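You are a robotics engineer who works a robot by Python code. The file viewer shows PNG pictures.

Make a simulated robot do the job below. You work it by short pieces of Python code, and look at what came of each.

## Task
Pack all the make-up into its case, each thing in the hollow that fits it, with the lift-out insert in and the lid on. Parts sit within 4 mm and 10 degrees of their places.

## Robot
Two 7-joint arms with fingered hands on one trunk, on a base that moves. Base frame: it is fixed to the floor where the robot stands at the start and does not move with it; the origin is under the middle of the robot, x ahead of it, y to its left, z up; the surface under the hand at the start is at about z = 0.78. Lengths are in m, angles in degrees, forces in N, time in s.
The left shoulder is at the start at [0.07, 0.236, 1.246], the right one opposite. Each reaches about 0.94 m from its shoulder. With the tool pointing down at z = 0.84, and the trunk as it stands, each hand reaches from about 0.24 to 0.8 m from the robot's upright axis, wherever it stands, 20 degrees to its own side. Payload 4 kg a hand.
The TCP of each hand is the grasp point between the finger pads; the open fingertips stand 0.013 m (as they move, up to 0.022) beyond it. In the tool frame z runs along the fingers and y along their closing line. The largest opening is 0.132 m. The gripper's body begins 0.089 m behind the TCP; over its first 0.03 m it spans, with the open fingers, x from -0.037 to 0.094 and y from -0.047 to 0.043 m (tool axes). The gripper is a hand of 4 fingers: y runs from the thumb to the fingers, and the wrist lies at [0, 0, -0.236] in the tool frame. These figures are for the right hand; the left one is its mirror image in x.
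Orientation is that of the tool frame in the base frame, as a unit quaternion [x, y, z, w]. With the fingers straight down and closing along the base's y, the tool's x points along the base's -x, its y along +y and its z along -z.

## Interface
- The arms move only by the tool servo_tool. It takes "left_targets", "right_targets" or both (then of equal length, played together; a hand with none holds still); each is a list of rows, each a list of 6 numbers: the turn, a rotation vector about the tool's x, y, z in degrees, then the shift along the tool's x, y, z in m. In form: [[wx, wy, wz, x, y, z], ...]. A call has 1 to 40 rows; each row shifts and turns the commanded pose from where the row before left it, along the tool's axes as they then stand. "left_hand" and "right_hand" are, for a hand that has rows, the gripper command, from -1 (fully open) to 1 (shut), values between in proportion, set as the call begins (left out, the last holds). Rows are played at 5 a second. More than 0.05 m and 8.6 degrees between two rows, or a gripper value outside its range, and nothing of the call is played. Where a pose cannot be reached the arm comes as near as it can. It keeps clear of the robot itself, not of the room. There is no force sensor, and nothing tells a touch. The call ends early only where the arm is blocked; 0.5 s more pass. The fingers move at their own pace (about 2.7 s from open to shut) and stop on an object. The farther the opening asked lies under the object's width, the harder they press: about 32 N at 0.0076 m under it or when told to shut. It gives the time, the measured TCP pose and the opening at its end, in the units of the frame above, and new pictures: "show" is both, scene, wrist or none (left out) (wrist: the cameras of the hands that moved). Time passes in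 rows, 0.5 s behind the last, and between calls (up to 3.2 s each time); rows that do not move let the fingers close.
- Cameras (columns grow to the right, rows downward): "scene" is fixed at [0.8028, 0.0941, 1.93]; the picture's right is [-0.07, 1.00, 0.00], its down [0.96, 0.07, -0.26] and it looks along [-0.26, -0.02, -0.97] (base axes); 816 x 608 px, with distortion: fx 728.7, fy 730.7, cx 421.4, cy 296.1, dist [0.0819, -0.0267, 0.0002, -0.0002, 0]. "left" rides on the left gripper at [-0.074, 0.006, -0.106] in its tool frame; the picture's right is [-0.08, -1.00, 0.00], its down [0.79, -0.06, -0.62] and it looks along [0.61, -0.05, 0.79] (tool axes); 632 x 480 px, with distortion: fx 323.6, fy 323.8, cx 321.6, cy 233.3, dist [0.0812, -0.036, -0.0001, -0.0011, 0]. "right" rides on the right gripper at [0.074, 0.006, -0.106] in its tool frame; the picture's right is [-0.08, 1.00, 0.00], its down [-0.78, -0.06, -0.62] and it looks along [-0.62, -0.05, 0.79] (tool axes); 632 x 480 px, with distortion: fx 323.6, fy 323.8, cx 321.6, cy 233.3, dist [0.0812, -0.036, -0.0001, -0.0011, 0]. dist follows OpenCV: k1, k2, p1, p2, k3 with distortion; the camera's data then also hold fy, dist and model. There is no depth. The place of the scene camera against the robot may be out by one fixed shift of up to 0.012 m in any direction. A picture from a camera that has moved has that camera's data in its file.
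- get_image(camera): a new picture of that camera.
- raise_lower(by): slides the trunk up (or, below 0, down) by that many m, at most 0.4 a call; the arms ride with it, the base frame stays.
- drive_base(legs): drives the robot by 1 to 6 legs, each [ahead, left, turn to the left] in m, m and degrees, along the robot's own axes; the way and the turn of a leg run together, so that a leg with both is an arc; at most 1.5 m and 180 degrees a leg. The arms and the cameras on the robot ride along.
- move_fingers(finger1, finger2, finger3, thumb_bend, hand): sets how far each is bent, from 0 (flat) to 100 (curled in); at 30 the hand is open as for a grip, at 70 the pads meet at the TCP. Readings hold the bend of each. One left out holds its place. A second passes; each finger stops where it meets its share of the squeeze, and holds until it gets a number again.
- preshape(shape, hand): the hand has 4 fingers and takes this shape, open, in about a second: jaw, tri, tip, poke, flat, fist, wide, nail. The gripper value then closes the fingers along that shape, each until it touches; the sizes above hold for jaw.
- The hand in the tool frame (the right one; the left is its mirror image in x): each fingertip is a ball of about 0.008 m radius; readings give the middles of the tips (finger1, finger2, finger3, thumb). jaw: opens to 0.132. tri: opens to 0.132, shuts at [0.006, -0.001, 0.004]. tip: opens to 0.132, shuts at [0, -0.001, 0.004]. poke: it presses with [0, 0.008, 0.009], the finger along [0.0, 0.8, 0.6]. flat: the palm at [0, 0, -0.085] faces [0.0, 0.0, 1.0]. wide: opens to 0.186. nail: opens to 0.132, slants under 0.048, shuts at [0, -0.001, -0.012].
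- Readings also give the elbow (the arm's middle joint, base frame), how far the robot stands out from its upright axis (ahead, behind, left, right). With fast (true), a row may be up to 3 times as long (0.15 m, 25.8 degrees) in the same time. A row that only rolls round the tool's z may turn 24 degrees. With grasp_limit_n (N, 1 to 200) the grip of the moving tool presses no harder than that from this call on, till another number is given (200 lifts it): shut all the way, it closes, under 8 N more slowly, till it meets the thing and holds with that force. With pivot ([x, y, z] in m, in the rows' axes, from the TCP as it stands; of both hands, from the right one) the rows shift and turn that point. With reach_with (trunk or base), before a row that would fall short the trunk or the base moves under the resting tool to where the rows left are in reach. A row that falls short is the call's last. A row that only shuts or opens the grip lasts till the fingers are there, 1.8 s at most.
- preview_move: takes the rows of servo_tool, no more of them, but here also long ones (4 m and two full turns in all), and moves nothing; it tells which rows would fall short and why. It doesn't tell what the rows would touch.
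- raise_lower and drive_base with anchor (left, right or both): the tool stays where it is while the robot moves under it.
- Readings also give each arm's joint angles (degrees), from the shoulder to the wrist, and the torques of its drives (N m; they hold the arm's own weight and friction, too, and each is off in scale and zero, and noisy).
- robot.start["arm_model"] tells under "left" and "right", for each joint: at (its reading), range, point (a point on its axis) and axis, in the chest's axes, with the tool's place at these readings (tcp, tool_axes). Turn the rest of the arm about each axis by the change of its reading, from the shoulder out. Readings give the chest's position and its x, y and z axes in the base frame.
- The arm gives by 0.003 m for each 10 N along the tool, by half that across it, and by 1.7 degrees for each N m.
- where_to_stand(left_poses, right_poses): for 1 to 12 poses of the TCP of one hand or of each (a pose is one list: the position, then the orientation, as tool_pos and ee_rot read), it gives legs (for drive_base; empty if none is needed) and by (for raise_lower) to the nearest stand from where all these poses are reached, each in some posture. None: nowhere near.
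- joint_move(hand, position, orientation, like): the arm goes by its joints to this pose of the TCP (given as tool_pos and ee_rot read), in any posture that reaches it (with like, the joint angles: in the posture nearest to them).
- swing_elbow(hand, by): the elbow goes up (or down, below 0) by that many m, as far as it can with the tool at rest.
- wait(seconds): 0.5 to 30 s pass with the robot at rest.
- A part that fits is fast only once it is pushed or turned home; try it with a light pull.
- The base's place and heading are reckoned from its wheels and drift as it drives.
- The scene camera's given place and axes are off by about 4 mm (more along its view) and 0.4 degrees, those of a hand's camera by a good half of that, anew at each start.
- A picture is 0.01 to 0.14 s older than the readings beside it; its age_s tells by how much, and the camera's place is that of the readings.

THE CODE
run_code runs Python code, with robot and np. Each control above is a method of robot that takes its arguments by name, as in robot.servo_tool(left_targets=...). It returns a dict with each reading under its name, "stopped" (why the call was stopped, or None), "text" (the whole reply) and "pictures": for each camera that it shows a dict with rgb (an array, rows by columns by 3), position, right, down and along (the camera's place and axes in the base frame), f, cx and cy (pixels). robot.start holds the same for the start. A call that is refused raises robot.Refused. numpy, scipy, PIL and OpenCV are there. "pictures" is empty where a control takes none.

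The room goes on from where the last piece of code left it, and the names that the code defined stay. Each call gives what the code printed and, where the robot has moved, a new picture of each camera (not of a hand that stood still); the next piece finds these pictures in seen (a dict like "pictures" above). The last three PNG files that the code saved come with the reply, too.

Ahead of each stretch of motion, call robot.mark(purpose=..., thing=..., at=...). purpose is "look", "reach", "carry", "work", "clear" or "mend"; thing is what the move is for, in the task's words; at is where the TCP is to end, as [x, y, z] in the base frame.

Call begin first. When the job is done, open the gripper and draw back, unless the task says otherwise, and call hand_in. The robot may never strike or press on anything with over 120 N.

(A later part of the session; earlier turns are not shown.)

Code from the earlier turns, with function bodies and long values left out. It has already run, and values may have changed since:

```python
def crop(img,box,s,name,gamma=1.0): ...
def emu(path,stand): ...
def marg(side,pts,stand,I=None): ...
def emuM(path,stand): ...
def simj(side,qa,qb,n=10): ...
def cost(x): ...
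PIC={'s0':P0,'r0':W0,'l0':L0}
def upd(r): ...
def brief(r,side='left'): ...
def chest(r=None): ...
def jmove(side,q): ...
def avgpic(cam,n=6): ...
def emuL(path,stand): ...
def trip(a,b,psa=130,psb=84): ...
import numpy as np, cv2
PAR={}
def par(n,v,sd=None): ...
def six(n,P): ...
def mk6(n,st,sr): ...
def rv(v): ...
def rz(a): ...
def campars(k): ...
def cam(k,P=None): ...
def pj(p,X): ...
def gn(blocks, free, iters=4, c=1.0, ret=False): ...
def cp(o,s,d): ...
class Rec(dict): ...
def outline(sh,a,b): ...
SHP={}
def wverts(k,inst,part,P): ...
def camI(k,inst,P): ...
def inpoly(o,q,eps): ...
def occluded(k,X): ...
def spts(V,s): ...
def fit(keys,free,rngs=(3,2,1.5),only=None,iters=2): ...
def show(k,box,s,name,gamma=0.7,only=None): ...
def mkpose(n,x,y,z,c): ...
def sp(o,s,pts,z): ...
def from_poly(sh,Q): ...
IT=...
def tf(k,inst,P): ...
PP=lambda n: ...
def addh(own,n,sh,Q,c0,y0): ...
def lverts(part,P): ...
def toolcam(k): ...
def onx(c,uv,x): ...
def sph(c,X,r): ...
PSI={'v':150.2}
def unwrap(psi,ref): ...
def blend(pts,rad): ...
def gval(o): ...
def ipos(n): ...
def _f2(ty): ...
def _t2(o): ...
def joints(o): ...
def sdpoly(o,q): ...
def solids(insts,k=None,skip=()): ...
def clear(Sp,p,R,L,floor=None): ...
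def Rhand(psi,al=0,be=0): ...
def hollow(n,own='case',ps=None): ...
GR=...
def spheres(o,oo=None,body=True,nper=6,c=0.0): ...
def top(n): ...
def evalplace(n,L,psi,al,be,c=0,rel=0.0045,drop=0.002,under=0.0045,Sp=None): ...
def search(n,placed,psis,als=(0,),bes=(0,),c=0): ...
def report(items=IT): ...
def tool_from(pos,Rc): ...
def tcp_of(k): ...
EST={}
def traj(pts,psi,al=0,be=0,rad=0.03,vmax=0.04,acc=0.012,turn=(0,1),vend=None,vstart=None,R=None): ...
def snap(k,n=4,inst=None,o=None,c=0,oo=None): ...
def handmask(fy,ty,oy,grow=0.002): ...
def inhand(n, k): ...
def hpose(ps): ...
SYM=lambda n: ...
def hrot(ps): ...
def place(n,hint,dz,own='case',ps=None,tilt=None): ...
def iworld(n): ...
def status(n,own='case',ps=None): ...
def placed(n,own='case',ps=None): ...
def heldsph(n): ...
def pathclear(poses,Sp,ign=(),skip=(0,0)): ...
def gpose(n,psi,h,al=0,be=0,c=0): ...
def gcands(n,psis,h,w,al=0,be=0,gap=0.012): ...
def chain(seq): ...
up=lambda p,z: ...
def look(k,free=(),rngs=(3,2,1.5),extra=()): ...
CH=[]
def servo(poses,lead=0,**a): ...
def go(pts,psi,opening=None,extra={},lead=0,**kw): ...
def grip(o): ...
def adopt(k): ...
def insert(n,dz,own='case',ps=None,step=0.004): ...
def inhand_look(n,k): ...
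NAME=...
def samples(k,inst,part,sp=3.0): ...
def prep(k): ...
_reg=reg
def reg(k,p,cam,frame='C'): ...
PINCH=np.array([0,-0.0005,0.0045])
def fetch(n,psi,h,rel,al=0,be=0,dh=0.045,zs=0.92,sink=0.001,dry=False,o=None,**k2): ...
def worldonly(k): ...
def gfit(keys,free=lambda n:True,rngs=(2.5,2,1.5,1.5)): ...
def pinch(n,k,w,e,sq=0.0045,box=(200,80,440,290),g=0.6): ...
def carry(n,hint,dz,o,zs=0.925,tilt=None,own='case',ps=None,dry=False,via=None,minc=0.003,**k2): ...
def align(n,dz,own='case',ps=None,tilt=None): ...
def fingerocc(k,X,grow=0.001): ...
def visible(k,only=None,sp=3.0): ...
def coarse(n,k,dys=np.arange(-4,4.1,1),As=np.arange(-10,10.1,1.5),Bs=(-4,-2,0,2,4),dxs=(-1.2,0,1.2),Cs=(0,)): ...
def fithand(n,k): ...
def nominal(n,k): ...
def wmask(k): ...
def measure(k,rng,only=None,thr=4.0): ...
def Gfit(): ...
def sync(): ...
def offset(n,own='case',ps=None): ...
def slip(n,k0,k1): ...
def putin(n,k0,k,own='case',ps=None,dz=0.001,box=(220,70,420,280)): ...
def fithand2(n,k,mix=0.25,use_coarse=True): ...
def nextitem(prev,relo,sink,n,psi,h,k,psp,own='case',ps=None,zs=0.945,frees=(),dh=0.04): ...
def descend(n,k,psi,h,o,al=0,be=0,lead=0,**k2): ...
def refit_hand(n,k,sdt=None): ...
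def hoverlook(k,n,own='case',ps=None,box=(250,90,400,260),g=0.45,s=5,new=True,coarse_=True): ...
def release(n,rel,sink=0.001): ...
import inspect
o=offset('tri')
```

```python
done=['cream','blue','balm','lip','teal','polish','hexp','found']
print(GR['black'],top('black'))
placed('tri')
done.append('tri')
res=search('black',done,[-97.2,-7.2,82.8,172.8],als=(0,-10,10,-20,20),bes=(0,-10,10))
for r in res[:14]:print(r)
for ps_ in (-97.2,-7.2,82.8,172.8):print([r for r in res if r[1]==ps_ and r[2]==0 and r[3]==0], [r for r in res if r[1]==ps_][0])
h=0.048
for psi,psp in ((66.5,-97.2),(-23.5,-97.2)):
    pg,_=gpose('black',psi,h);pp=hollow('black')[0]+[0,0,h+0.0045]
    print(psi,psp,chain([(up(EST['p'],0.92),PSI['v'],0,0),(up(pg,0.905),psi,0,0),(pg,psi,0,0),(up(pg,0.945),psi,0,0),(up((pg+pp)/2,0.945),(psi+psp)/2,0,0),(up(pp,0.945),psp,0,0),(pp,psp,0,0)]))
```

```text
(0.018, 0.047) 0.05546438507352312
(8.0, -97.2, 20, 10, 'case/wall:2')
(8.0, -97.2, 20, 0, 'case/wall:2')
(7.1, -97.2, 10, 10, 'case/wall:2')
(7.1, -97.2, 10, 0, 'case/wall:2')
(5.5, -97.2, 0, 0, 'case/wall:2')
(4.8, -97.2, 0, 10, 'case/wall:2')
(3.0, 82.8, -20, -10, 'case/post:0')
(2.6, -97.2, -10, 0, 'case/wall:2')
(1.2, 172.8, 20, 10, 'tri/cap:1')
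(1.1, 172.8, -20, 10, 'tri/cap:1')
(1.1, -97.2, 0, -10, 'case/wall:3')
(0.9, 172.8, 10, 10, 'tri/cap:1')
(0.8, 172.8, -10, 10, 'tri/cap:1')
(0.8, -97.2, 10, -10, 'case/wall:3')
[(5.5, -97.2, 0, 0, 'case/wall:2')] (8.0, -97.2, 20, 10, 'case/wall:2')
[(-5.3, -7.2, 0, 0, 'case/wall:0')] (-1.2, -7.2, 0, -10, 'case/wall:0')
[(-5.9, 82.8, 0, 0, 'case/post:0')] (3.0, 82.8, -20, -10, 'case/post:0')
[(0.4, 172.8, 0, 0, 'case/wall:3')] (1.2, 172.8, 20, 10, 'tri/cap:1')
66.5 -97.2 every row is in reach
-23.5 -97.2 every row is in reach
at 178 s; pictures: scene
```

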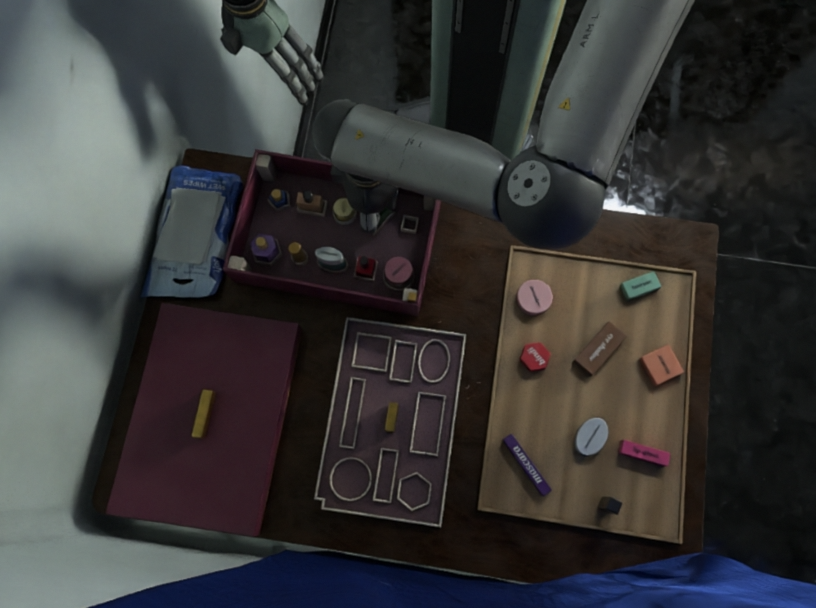

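```python
Sp=spheres(0.03)
def ext(p,R):
    W=p+Sp[:,:3]@R.T;i=np.argmax(W[:,0]+Sp[:,3]);b=p+R@[-0.094,0.006,-0.106]
    return (W[i]+[Sp[i,3],0,0]).round(3),b.round(3)
for k in CH:
    p,R=tcp_of(k)
    if p[0]>0.74:print(k,p.round(3),ext(p,R))
for psi in (66.5,-23.5,156.5):
    pg,Rg=gpose('black',psi,0.05);print(psi,ext(pg,Rg),ext(pg+[0,0,0.04],Rg))
L=solids([('case','case@0')]+[(m,m+'@c') for m in done])
for h in (0.047,0.049,0.051):
    for al in (0,8):
        R=Rhand(-97.2,al,0);print(h,al,[clear(spheres(o),hollow('black')[0]+[0,0,h]-R@PINCH,R,L) for o in (0.016,0.024)])
from PIL import Image
Image.fromarray((255*(np.clip(PIC['l53']['rgbf'],0,255)/255)**0.6).astype(np.uint8)).resize((1264,960)).save('a.png')
```

```text
l41 [0.802 0.403 0.882] (array([0.863, 0.47 , 0.988]), array([0.853, 0.481, 0.988]))
l42 [0.802 0.405 0.842] (array([0.865, 0.419, 0.882]), array([0.771, 0.495, 0.948]))
l43 [0.801 0.402 0.842] (array([0.864, 0.416, 0.881]), array([0.77 , 0.492, 0.947]))
l47 [0.786 0.323 0.884] (array([0.85 , 0.313, 0.924]), array([0.797, 0.416, 0.991]))
l48 [0.785 0.32  0.843] (array([0.849, 0.313, 0.883]), array([0.792, 0.414, 0.949]))
l49 [0.784 0.321 0.842] (array([0.849, 0.314, 0.882]), array([0.791, 0.415, 0.948]))
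66.5 (array([0.865, 0.335, 0.883]), array([0.836, 0.445, 0.949])) (array([0.865, 0.335, 0.923]), array([0.836, 0.445, 0.989]))
-23.5 (array([0.898, 0.33 , 0.949]), array([0.893, 0.324, 0.949])) (array([0.898, 0.33 , 0.989]), array([0.893, 0.324, 0.989]))
156.5 (array([0.869, 0.333, 0.958]), array([0.715, 0.387, 0.949])) (array([0.869, 0.333, 0.998]), array([0.715, 0.387, 0.989]))
0.047 0 [(np.float64(0.00496484753036289), 'case/wall:2'), (np.float64(0.005049354383193606), 'case/wall:2')]
0.047 8 [(np.float64(0.006945685837608509), 'case/wall:2'), (np.float64(0.006942439618865424), 'case/wall:2')]
0.049 0 [(np.float64(0.005178083914140499), 'case/wall:2'), (np.float64(0.005175198111706872), 'case/wall:2')]
0.049 8 [(np.float64(0.006945685837608509), 'case/wall:2'), (np.float64(0.006942439618865424), 'case/wall:2')]
0.051 0 [(np.float64(0.005209459202573374), 'case/wall:2'), (np.float64(0.005248302640302486), 'case/wall:2')]
0.051 8 [(np.float64(0.006945685837608509), 'case/wall:2'), (np.float64(0.006942439618865424), 'case/wall:2')]
at 178 s; pictures: a.png
```

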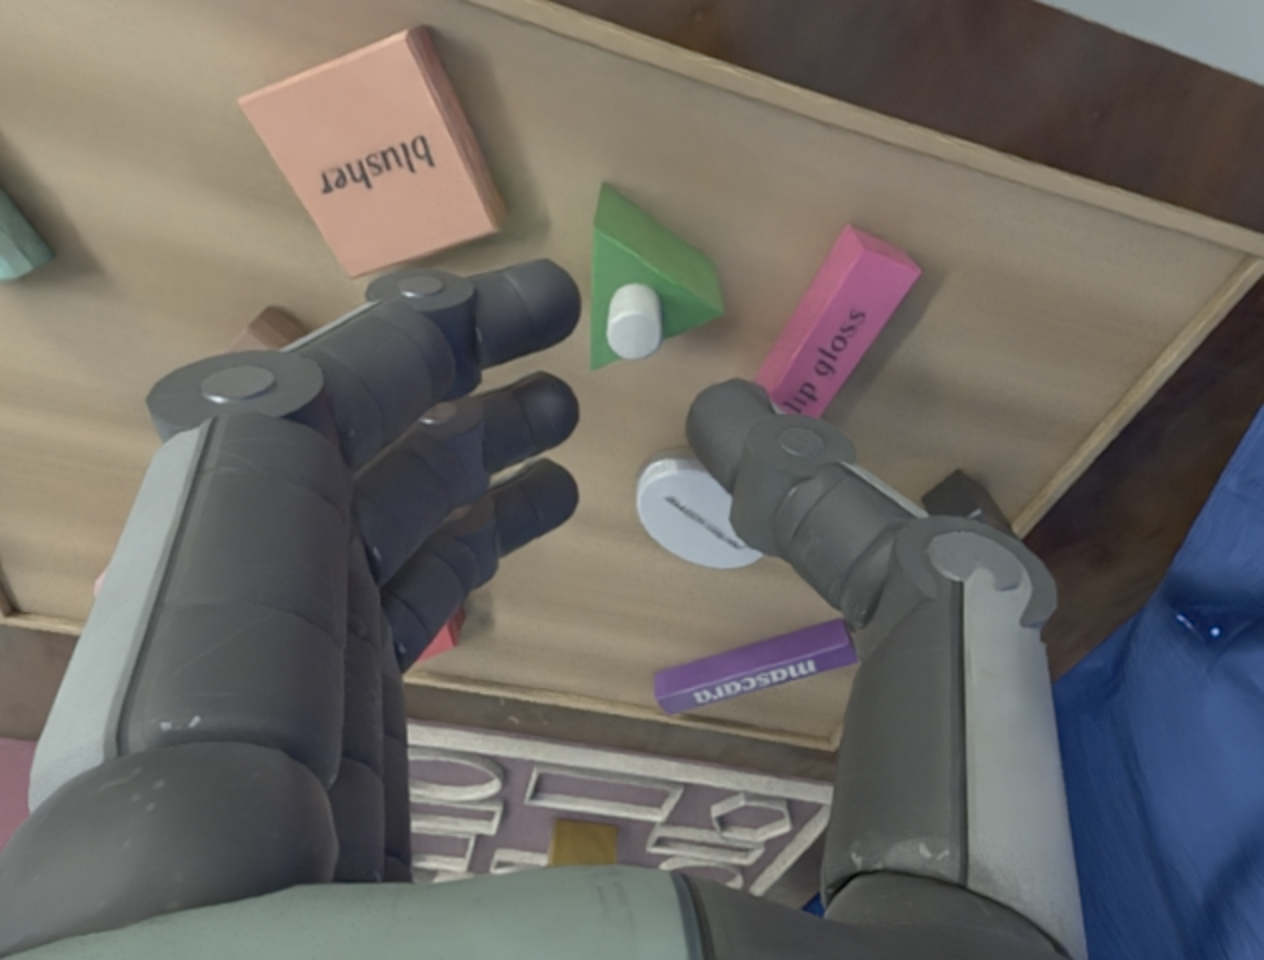

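```python
release('tri',0.022,0.0015)
nextitem(None,0.022,0,'black',66.5,0.048,'l59',-97.2)
```

```text
rows 4 err mm [ 0.3 -0.2  0.8] deg [ 0.01  0.04 -0.11] open 0.0208 q [74, 10, -118, 101, -62, -20, 20] t 180.0
[0.0185, 0.0201, 0.0188, -0.021]
('2 5 19 41 50 50 43 44 50 50 50 50 50 50 50 50 50 44 35 29 25', (np.float64(0.0020884833828206367), 'tri/cap:1'))
rows 21 err mm [-0.6 -0.6  0.2] deg [-0.1  -0.06 -0.07] open 0.0208 q [82, 44, -128, 46, -52, 24, -76] t 185.3
l59 (1042, 0.36) vision-est [0.6 0.2 0.9] [-0.05 -0.1   0.07] | vision-cmd [0.4 0.1 1.1] [-0.22 -0.3  -0.19] | corr [ 0.3 -0.1 -0.6 -0.1 -0.   0. ]
[0.8044 0.3565 0.7885] 66.2 was [ 0.8042  0.3558 66.4697]
at 185 s; pictures: scene, left, a.png
```

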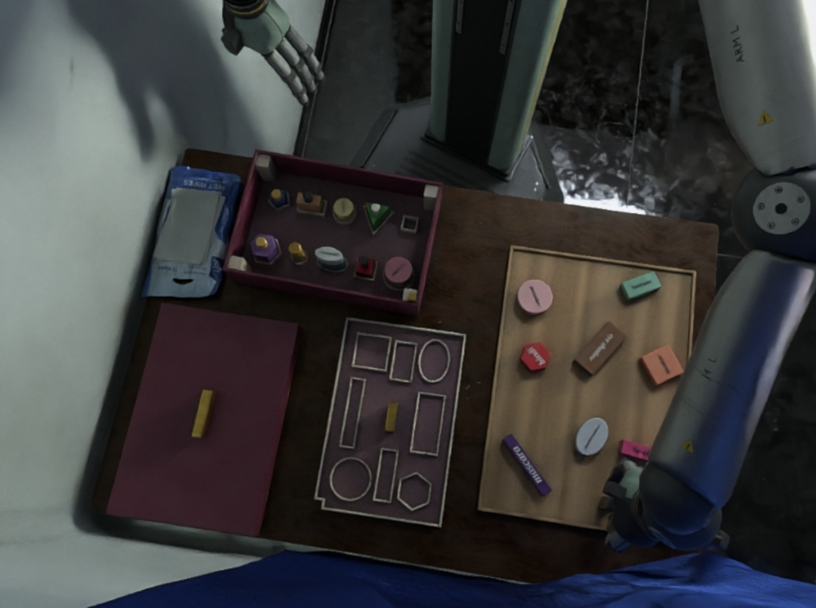

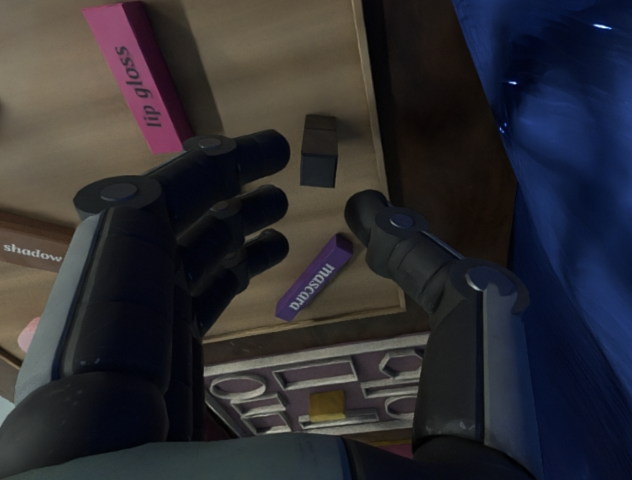

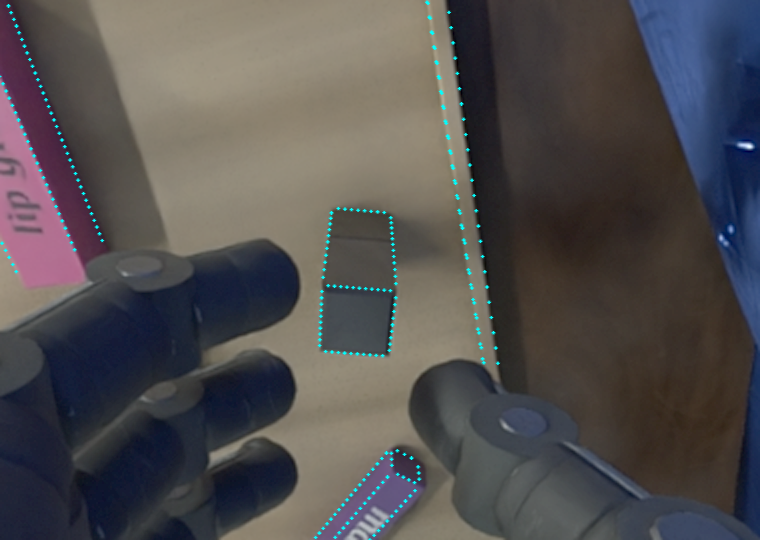

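```python
e=descend('black','l60',66.2,0.048,0.030,lead=1)
pinch('black','l61',0.0178,e,sq=0.004)
```

```text
rows 7 err mm [-1.  -0.6 -1.6] deg [-0.13  0.19 -0.28] open 0.0275 q [75, 39, -128, 36, -48, 28, -76] t 187.4
l60 (660, 0.29) vision-est [-0.3  0.1 -0.2] [-0.18  0.12 -0.16] | vision-cmd [0.3 0.1 0.9] [-0.4  -0.18 -0.35] | corr [ 0.1  0.6 -1.2 -0.1  0.   0. ]
pinch off mm [-0.5 -0.6 -0.2] [0.0231, 0.0216, 0.0231, -0.0252]
rows 5 err mm [-0.6 -0.6 -0.9] deg [ 0.05  0.07 -0.12] open 0.0126 q [75, 39, -128, 36, -48, 28, -76] t 189.3
[0.0144, 0.0162, 0.0129, -0.0161]
l61 (553, 0.35) vision-est [0.  0.1 0.2] [ 0.02 -0.06  0.03] | vision-cmd [0.3 0.1 1.1] [-0.38 -0.23 -0.32] | corr [ 0.   0.5 -1.  -0.1  0.   0. ]
(86, 0.19) [  0.6   -1.09 -52.53   0.01  -0.17   0.43] -> [  0.72  -3.08 -52.47  -5.1   -0.67   0.44]
at 189 s; pictures: scene, left, a.png
```

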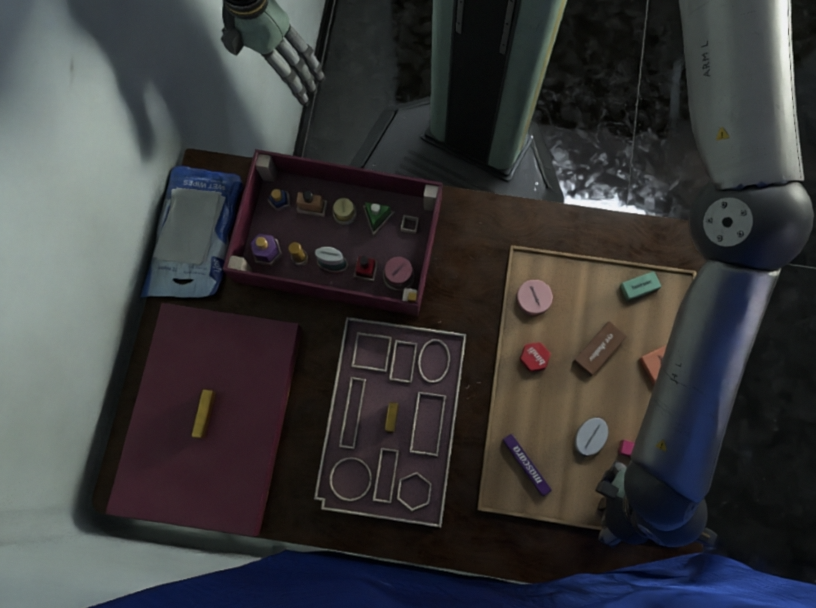

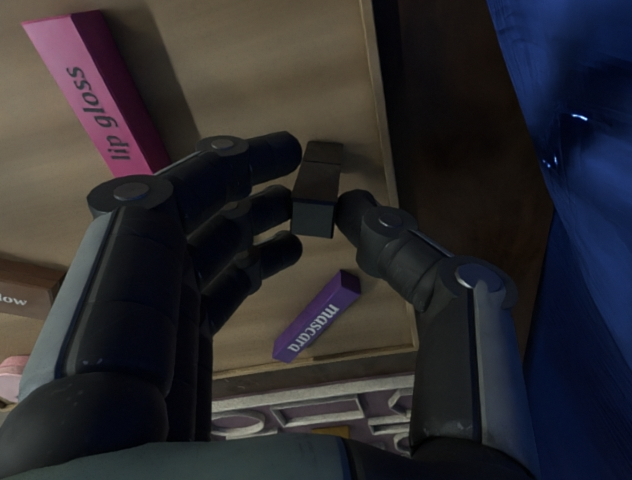

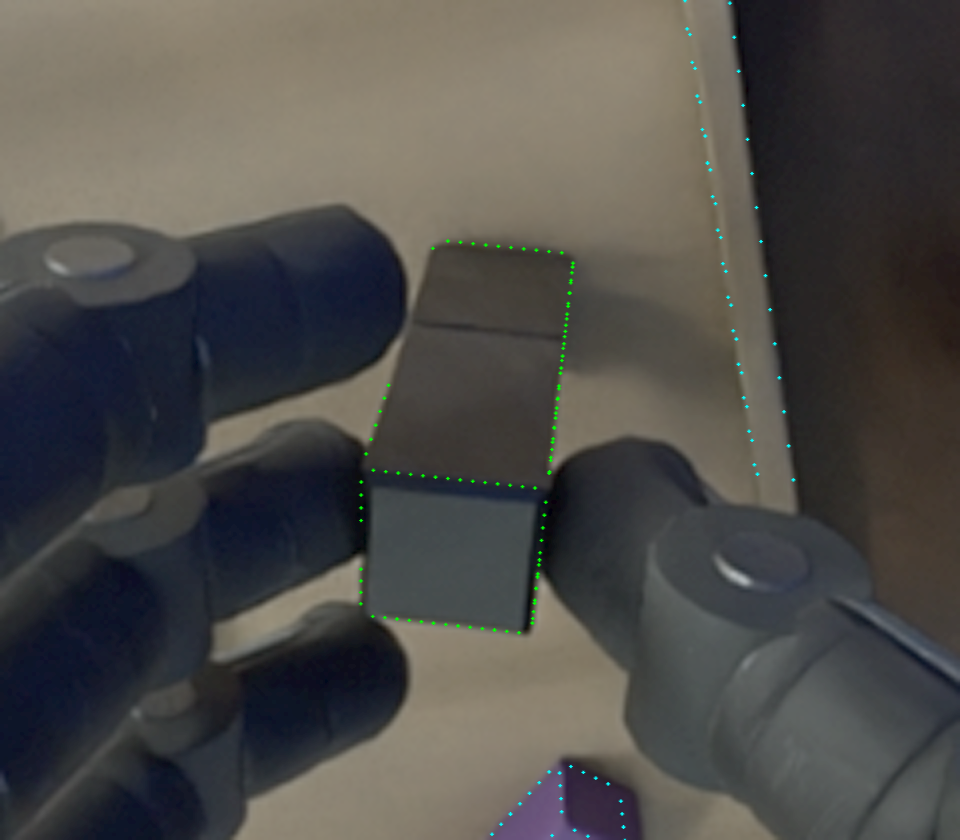

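```python
nominal('black','l61');sync()
pp,Rp,psi=place('black',-97.2,0.019);psi=unwrap(psi,-97.2)
kw=dict(R=Rp,rad=[(0.045,0.08),(0.06,0.04)],vstart=(0.006,0.008),turn=(0.08,-0.05),vend=(0.009,0.005))
poses,rows=traj([up(EST['p'],0.945),up(pp,0.945),pp],psi,**kw)
print(len(rows),max(ext(p,R)[0][0] for p,R in poses));print(robot.preview_move(left_targets=rows)['text'][:300])
assert max(ext(p,R)[0][0] for p,R in poses)<0.87
carry('black',-97.2,0.019,0.0178,zs=0.945,rad=[(0.045,0.08),(0.06,0.04)],turn=(0.08,-0.05))
hoverlook('l62','black',g=0.4)
```

```text
29 0.864
every row is in reach
left fingertips at the last pose, as now bent (base frame): [[0.396, 0.01, 0.855], [0.4, 0.033, 0.855], [0.4, 0.056, 0.856], [0.368, 0.037, 0.857]]
psi -97.7 hand 41 50 50 50 50 50 50 50 50 50 50 50 50 50 50 50 50 50 50 50 50 50 50 50 42 20 11 8 7 case/wall:2 | item 20 22 33 50 50 50 50 50 50 50 50 50 50 50 50 50 50 50 50 50 45 40 39 35 25 24 15 10 7 case/Hblack:9
rows 29 err mm [ 0.2 -0.4 -0.2] deg [ 0.07 -0.08  0.13] open 0.0139 q [81, 15, -125, 113, -58, -22, -159] t 196.3
l62 (934, 0.4) vision-est [0.1 0.7 0.3] [-0.01  0.01  0.11] | vision-cmd [-1.4  2.5 -0. ] [-0.17 -0.2  -0.15] | corr [ 0.5  0.1  0.9 -0.  -0.1  0. ]
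(61, 0.28) [  0.6   -1.09 -52.53   0.01  -0.17   0.43] -> [  0.36  -0.88 -52.43  -1.19   0.03   0.61]
(58, 0.29) [  0.38  -1.05 -52.42  -1.37   0.02   0.66]
black bottom - hollow mm [ 0.12  0.92 19.4 ] yaw err 0.34 tilt [ 1.4 -0.4]
at 196 s; pictures: scene, left, a.png
```

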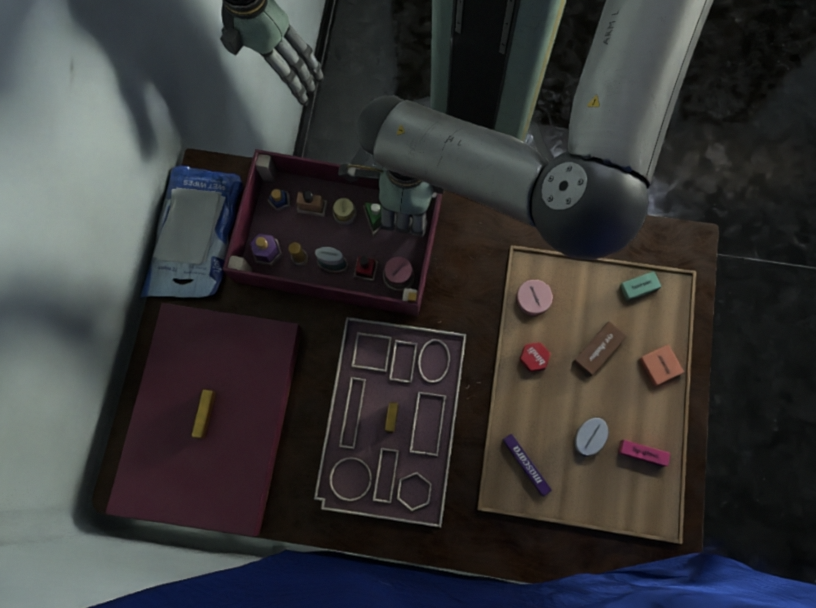

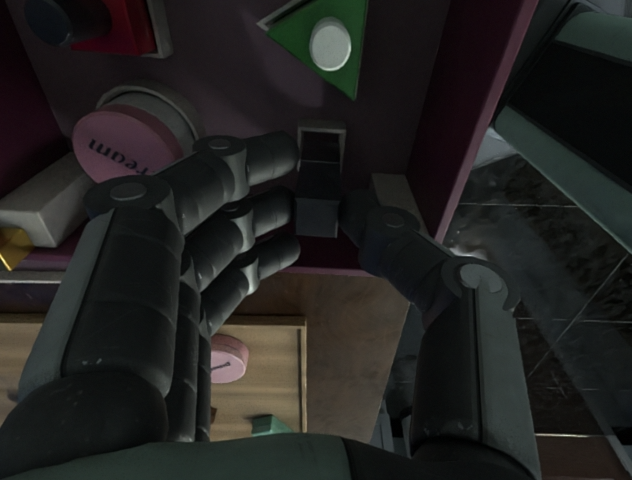

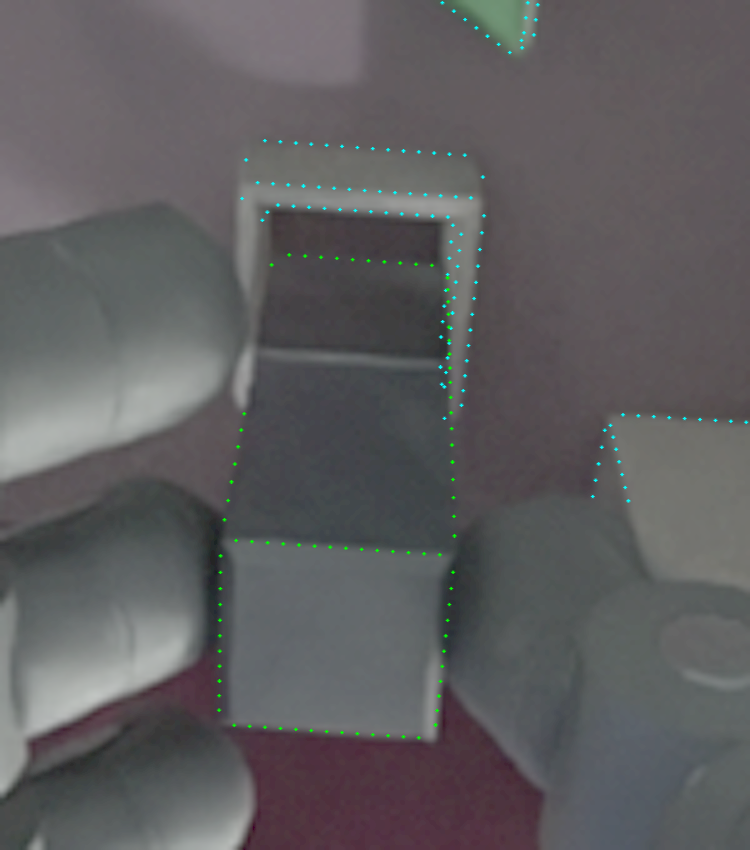

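```python
align('black',0.0155)
hoverlook('l63','black',coarse_=False,g=0.4)
o=offset('black')
if np.hypot(*o[:2])<0.0013: putin('black','l63','l64')
```

```text
rows 3 err mm [ 0.4 -0.2 -0.9] deg [ 0.12  0.06 -0.13] open 0.0139 q [80, 15, -126, 113, -58, -24, -158] t 197.4
l63 (987, 0.4) vision-est [0.8 0.2 0.3] [ 0.08  0.21 -0.05] | vision-cmd [-0.7  2.7  0.3] [-0.09  0.01 -0.2 ] | corr [ 0.2  0.1  2.3 -0.  -0.1  0. ]
(52, 0.35) [  0.49  -1.96 -52.38  -2.54  -0.16   0.57]
black bottom - hollow mm [-0.36  0.27 15.82] yaw err -0.14 tilt [ 1.4 -0.1]
rows 6 err mm [-2.1 -2.1 -0.9] deg [ 0.04 -0.14 -0.22] open 0.014 q [79, 14, -126, 111, -56, -25, -160] t 199.0
l64 (879, 0.39) vision-est [-1.1 -0.1 -0.3] [-0.03 -0.   -0.17] | vision-cmd [-1.8  2.5  0. ] [-0.12  0.01 -0.36] | corr [ 0.6  1.   0.6 -0.  -0.1  0. ]
black bottom - hollow mm [-1.09 -0.14  0.73] yaw err -0.17 tilt [ 1.4 -0. ]
slip px [ 0.3 -0.3] ncc 0.95
at 199 s; pictures: scene, left, a.png, b.png
```

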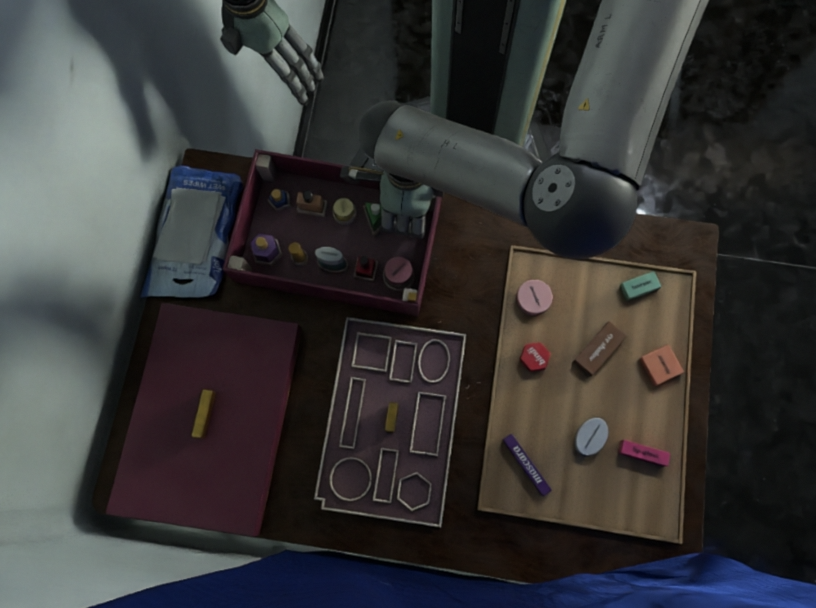

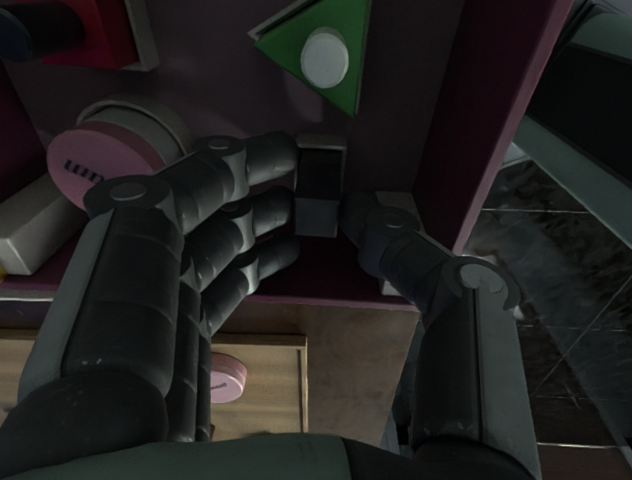

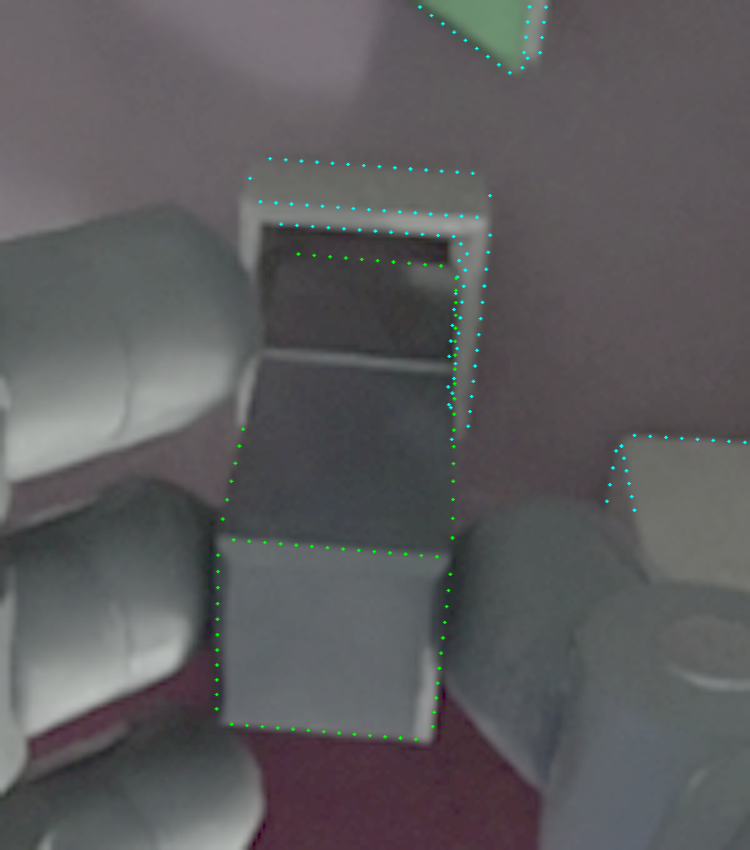

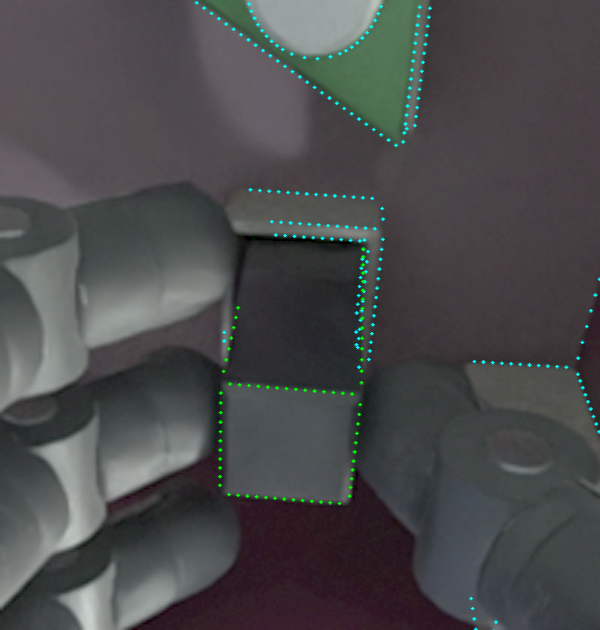

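```python
np.set_printoptions(suppress=True,linewidth=160)
for nm,i in (('ins',0),('ins',1),('ins',2),('case',0),('case',5),('lid',0),('lid',1)):
    s=SHP[nm][i];o=s[2](PAR);print(nm,s[0],s[1],[np.round(np.array(x),4).tolist() if hasattr(x,'__len__') else round(float(x),4) for x in o])
print([ (k,type(v).__name__) for k,v in PIC['l64'].items()])
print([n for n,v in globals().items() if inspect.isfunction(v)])
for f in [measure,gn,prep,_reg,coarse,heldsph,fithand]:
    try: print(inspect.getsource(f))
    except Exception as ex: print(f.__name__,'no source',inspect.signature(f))
pr=avgpic('right');crop(pr['rgb'],(0,0,632,480),1.5,'a.png',0.6)
```

```text
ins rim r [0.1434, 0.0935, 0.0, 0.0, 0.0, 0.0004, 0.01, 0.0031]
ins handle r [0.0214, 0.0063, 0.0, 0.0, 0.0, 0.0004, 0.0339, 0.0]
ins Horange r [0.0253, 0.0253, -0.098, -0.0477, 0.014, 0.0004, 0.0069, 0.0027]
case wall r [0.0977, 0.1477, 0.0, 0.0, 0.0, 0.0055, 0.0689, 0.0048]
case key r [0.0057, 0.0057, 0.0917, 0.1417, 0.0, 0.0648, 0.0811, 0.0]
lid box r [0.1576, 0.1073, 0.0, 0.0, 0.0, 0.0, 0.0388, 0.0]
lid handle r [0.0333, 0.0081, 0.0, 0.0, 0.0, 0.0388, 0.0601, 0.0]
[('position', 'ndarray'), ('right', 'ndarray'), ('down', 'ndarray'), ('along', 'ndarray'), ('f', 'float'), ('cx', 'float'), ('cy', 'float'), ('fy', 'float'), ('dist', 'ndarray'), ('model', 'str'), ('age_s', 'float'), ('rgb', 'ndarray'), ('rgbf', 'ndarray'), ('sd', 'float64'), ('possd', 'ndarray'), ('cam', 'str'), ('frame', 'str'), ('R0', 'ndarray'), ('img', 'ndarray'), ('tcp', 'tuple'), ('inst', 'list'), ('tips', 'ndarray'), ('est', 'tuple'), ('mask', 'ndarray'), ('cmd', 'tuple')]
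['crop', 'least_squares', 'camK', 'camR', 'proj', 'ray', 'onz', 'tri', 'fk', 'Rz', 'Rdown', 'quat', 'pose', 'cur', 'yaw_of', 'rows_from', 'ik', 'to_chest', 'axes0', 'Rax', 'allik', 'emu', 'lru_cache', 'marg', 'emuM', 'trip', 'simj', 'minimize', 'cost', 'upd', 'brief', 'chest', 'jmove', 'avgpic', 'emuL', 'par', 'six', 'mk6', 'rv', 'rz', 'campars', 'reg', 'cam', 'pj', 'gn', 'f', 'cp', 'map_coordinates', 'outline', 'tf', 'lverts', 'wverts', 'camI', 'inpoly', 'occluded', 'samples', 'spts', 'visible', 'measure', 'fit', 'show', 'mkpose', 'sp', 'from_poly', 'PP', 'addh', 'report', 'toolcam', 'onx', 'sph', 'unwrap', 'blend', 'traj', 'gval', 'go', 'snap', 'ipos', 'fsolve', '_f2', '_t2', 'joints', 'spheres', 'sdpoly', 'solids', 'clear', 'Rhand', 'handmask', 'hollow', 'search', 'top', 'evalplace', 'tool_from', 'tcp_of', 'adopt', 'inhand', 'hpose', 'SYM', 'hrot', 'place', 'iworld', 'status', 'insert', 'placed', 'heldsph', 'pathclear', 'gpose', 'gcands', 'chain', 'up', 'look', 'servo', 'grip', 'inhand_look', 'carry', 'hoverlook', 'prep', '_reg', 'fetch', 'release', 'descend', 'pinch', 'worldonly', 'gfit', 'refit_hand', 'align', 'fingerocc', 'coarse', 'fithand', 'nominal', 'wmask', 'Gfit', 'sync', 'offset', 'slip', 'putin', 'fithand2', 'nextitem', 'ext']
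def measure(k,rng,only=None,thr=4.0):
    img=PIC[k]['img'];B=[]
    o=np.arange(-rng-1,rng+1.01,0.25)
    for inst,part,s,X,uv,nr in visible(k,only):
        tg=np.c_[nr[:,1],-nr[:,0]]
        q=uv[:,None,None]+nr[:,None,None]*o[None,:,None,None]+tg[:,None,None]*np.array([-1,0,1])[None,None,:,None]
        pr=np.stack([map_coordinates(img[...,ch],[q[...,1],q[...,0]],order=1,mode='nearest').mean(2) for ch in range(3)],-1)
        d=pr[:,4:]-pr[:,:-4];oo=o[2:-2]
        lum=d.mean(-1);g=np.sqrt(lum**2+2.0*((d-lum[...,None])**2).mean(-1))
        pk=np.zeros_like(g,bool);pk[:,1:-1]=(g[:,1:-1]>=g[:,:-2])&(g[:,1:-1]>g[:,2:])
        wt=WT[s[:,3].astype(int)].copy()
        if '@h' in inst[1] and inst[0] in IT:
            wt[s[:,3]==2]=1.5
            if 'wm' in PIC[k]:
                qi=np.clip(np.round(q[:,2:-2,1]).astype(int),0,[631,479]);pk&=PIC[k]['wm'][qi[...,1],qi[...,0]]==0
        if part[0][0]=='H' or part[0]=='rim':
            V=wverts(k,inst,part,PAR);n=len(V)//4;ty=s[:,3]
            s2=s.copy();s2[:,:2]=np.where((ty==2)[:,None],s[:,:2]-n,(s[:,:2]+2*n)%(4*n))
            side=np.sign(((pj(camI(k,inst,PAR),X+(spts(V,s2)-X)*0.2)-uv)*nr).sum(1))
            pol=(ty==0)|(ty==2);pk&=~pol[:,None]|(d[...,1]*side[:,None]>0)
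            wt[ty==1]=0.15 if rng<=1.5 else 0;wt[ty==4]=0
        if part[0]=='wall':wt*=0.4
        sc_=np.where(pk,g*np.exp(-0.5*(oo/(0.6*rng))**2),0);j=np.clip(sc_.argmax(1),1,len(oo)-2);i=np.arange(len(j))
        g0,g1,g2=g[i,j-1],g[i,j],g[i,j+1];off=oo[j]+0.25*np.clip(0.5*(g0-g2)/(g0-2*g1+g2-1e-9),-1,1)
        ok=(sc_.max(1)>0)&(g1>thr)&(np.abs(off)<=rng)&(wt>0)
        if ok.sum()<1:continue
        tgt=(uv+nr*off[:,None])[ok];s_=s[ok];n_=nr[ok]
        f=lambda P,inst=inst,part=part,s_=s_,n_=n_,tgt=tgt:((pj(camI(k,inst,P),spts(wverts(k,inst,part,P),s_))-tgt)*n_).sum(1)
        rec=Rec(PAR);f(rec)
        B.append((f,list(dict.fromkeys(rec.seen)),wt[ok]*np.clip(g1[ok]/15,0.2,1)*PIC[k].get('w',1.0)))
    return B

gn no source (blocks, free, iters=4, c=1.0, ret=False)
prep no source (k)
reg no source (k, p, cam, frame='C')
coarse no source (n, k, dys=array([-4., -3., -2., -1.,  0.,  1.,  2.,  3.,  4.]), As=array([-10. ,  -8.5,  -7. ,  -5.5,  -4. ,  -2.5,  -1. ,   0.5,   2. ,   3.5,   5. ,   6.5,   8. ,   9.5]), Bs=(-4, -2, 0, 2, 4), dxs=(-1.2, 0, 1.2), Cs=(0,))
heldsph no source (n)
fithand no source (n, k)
at 199 s; pictures: a.png
```

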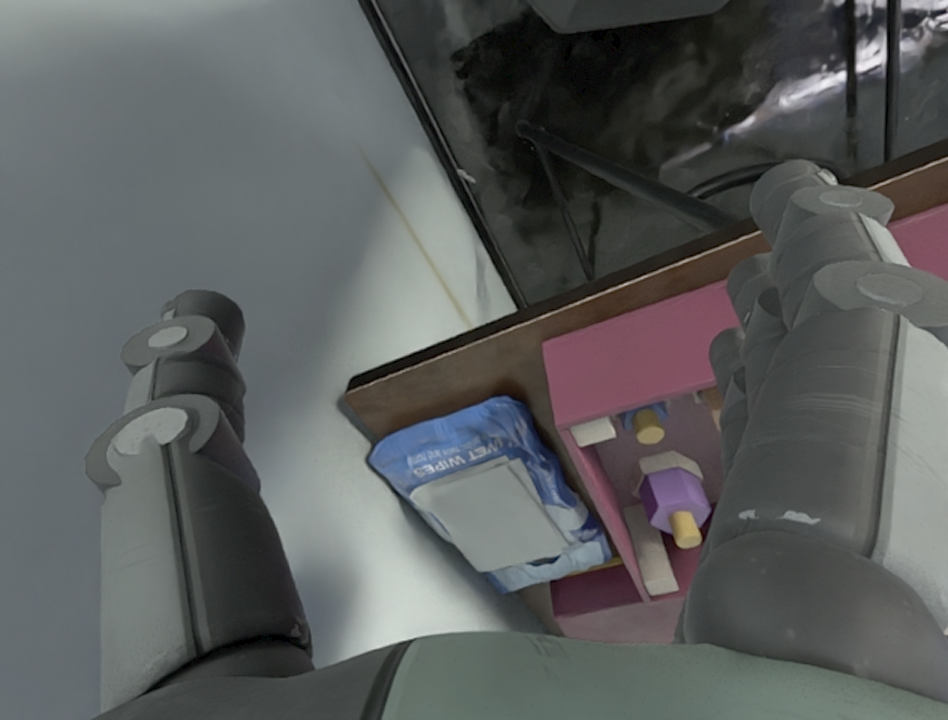

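```python
NAME['ins']='lift-out insert';NAME['lid']='lid'
def hgrasp(n,psi,h,dx=0.0):
    t,R=tf(None,(n,n+'@0'),PAR);Rg=Rhand(psi)
    return t+R@[dx,0,h]-Rg@PINCH,Rg
psi=PAR['ins@0.c'];pg,Rg=hgrasp('ins',psi,0.023);hv=pg+[0,0,0.05]
pc=np.array([PAR['case@0.x'],PAR['case@0.y'],pg[2]+0.0648])
print(pg,chain([(up(EST['p'],0.92),PSI['v'],0,0),(up(pg,0.905),psi,0,0),(pg,psi,0,0),(up(pg,0.92),psi,0,0),(up(pc,0.92),psi+87.3,0,0),(pc,psi+87.3,0,0)]))
kw=dict(rad=[(0.04,0.08),(0.08,0.03)],turn=(0.06,-0.02),vstart=(0.012,0.012),vend=(0.008,0.006))
poses,rows=traj([up(EST['p'],0.92),up(pg,0.905),hv],psi,**kw)
placed('black');print(pathclear(poses,spheres(0.025)));t=robot.preview_move(left_targets=rows)['text'];print(t[:200]);assert t.startswith('every')
release('black',0.025,[0.0007,0,-0.001]);sync()
robot.mark(purpose='reach',thing=NAME['ins'],at=pg.round(3).tolist())
go([up(EST['p'],0.92),up(pg,0.905),hv],psi,**kw)
look('l65',['ins@0.x','ins@0.y','ins@0.c'],rngs=(4,3,2,1.5));print(six('ins@0',dict(PAR,**{'ins@0.a':0,'ins@0.b':0})));show('l65',(0,0,632,480),2,'a.png',0.6)
```

```text
[0.69882859 0.02966302 0.81165011] every row is in reach
('3 4 12 32 47 50 38 36 36 38 44 50 50 50 50 50 43 37 33', (np.float64(0.00340560625220631), 'black/body:3'))
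every row is in reach
left fingertips at the last pose, as now bent (base frame): [[0.723, 0.044, 0.857], [0.7, 0.045, 0.856], [0.677, 0.045, 0.857], [0.698, 0.013, 0.858]]
rows 4 err mm [-0.4 -1.  -0.5] deg [ 0.06 -0.14 -0.05] open 0.0259 q [79, 14, -127, 110, -56, -25, -160] t 200.7
[0.0202, 0.0211, 0.0203, -0.0219]
rows 19 err mm [ 0.6 -1.4 -0.7] deg [0.13 0.34 0.08] open 0.0259 q [77, 18, -114, 53, -61, 6, -120] t 204.8
l65 (1464, 0.34) vision-est [ 0.8 -1.1  0.5] [ 0.09  0.26 -0.01] | vision-cmd [-0.7 -0.6  1.5] [-0.07  0.05 -0.29] | corr [-0.3  0.2  0.5 -0.1  0.  -0. ]
[ 0.69973657  0.02880775  0.          0.          0.         -4.62172333]
at 205 s; pictures: scene, left, a.png
```

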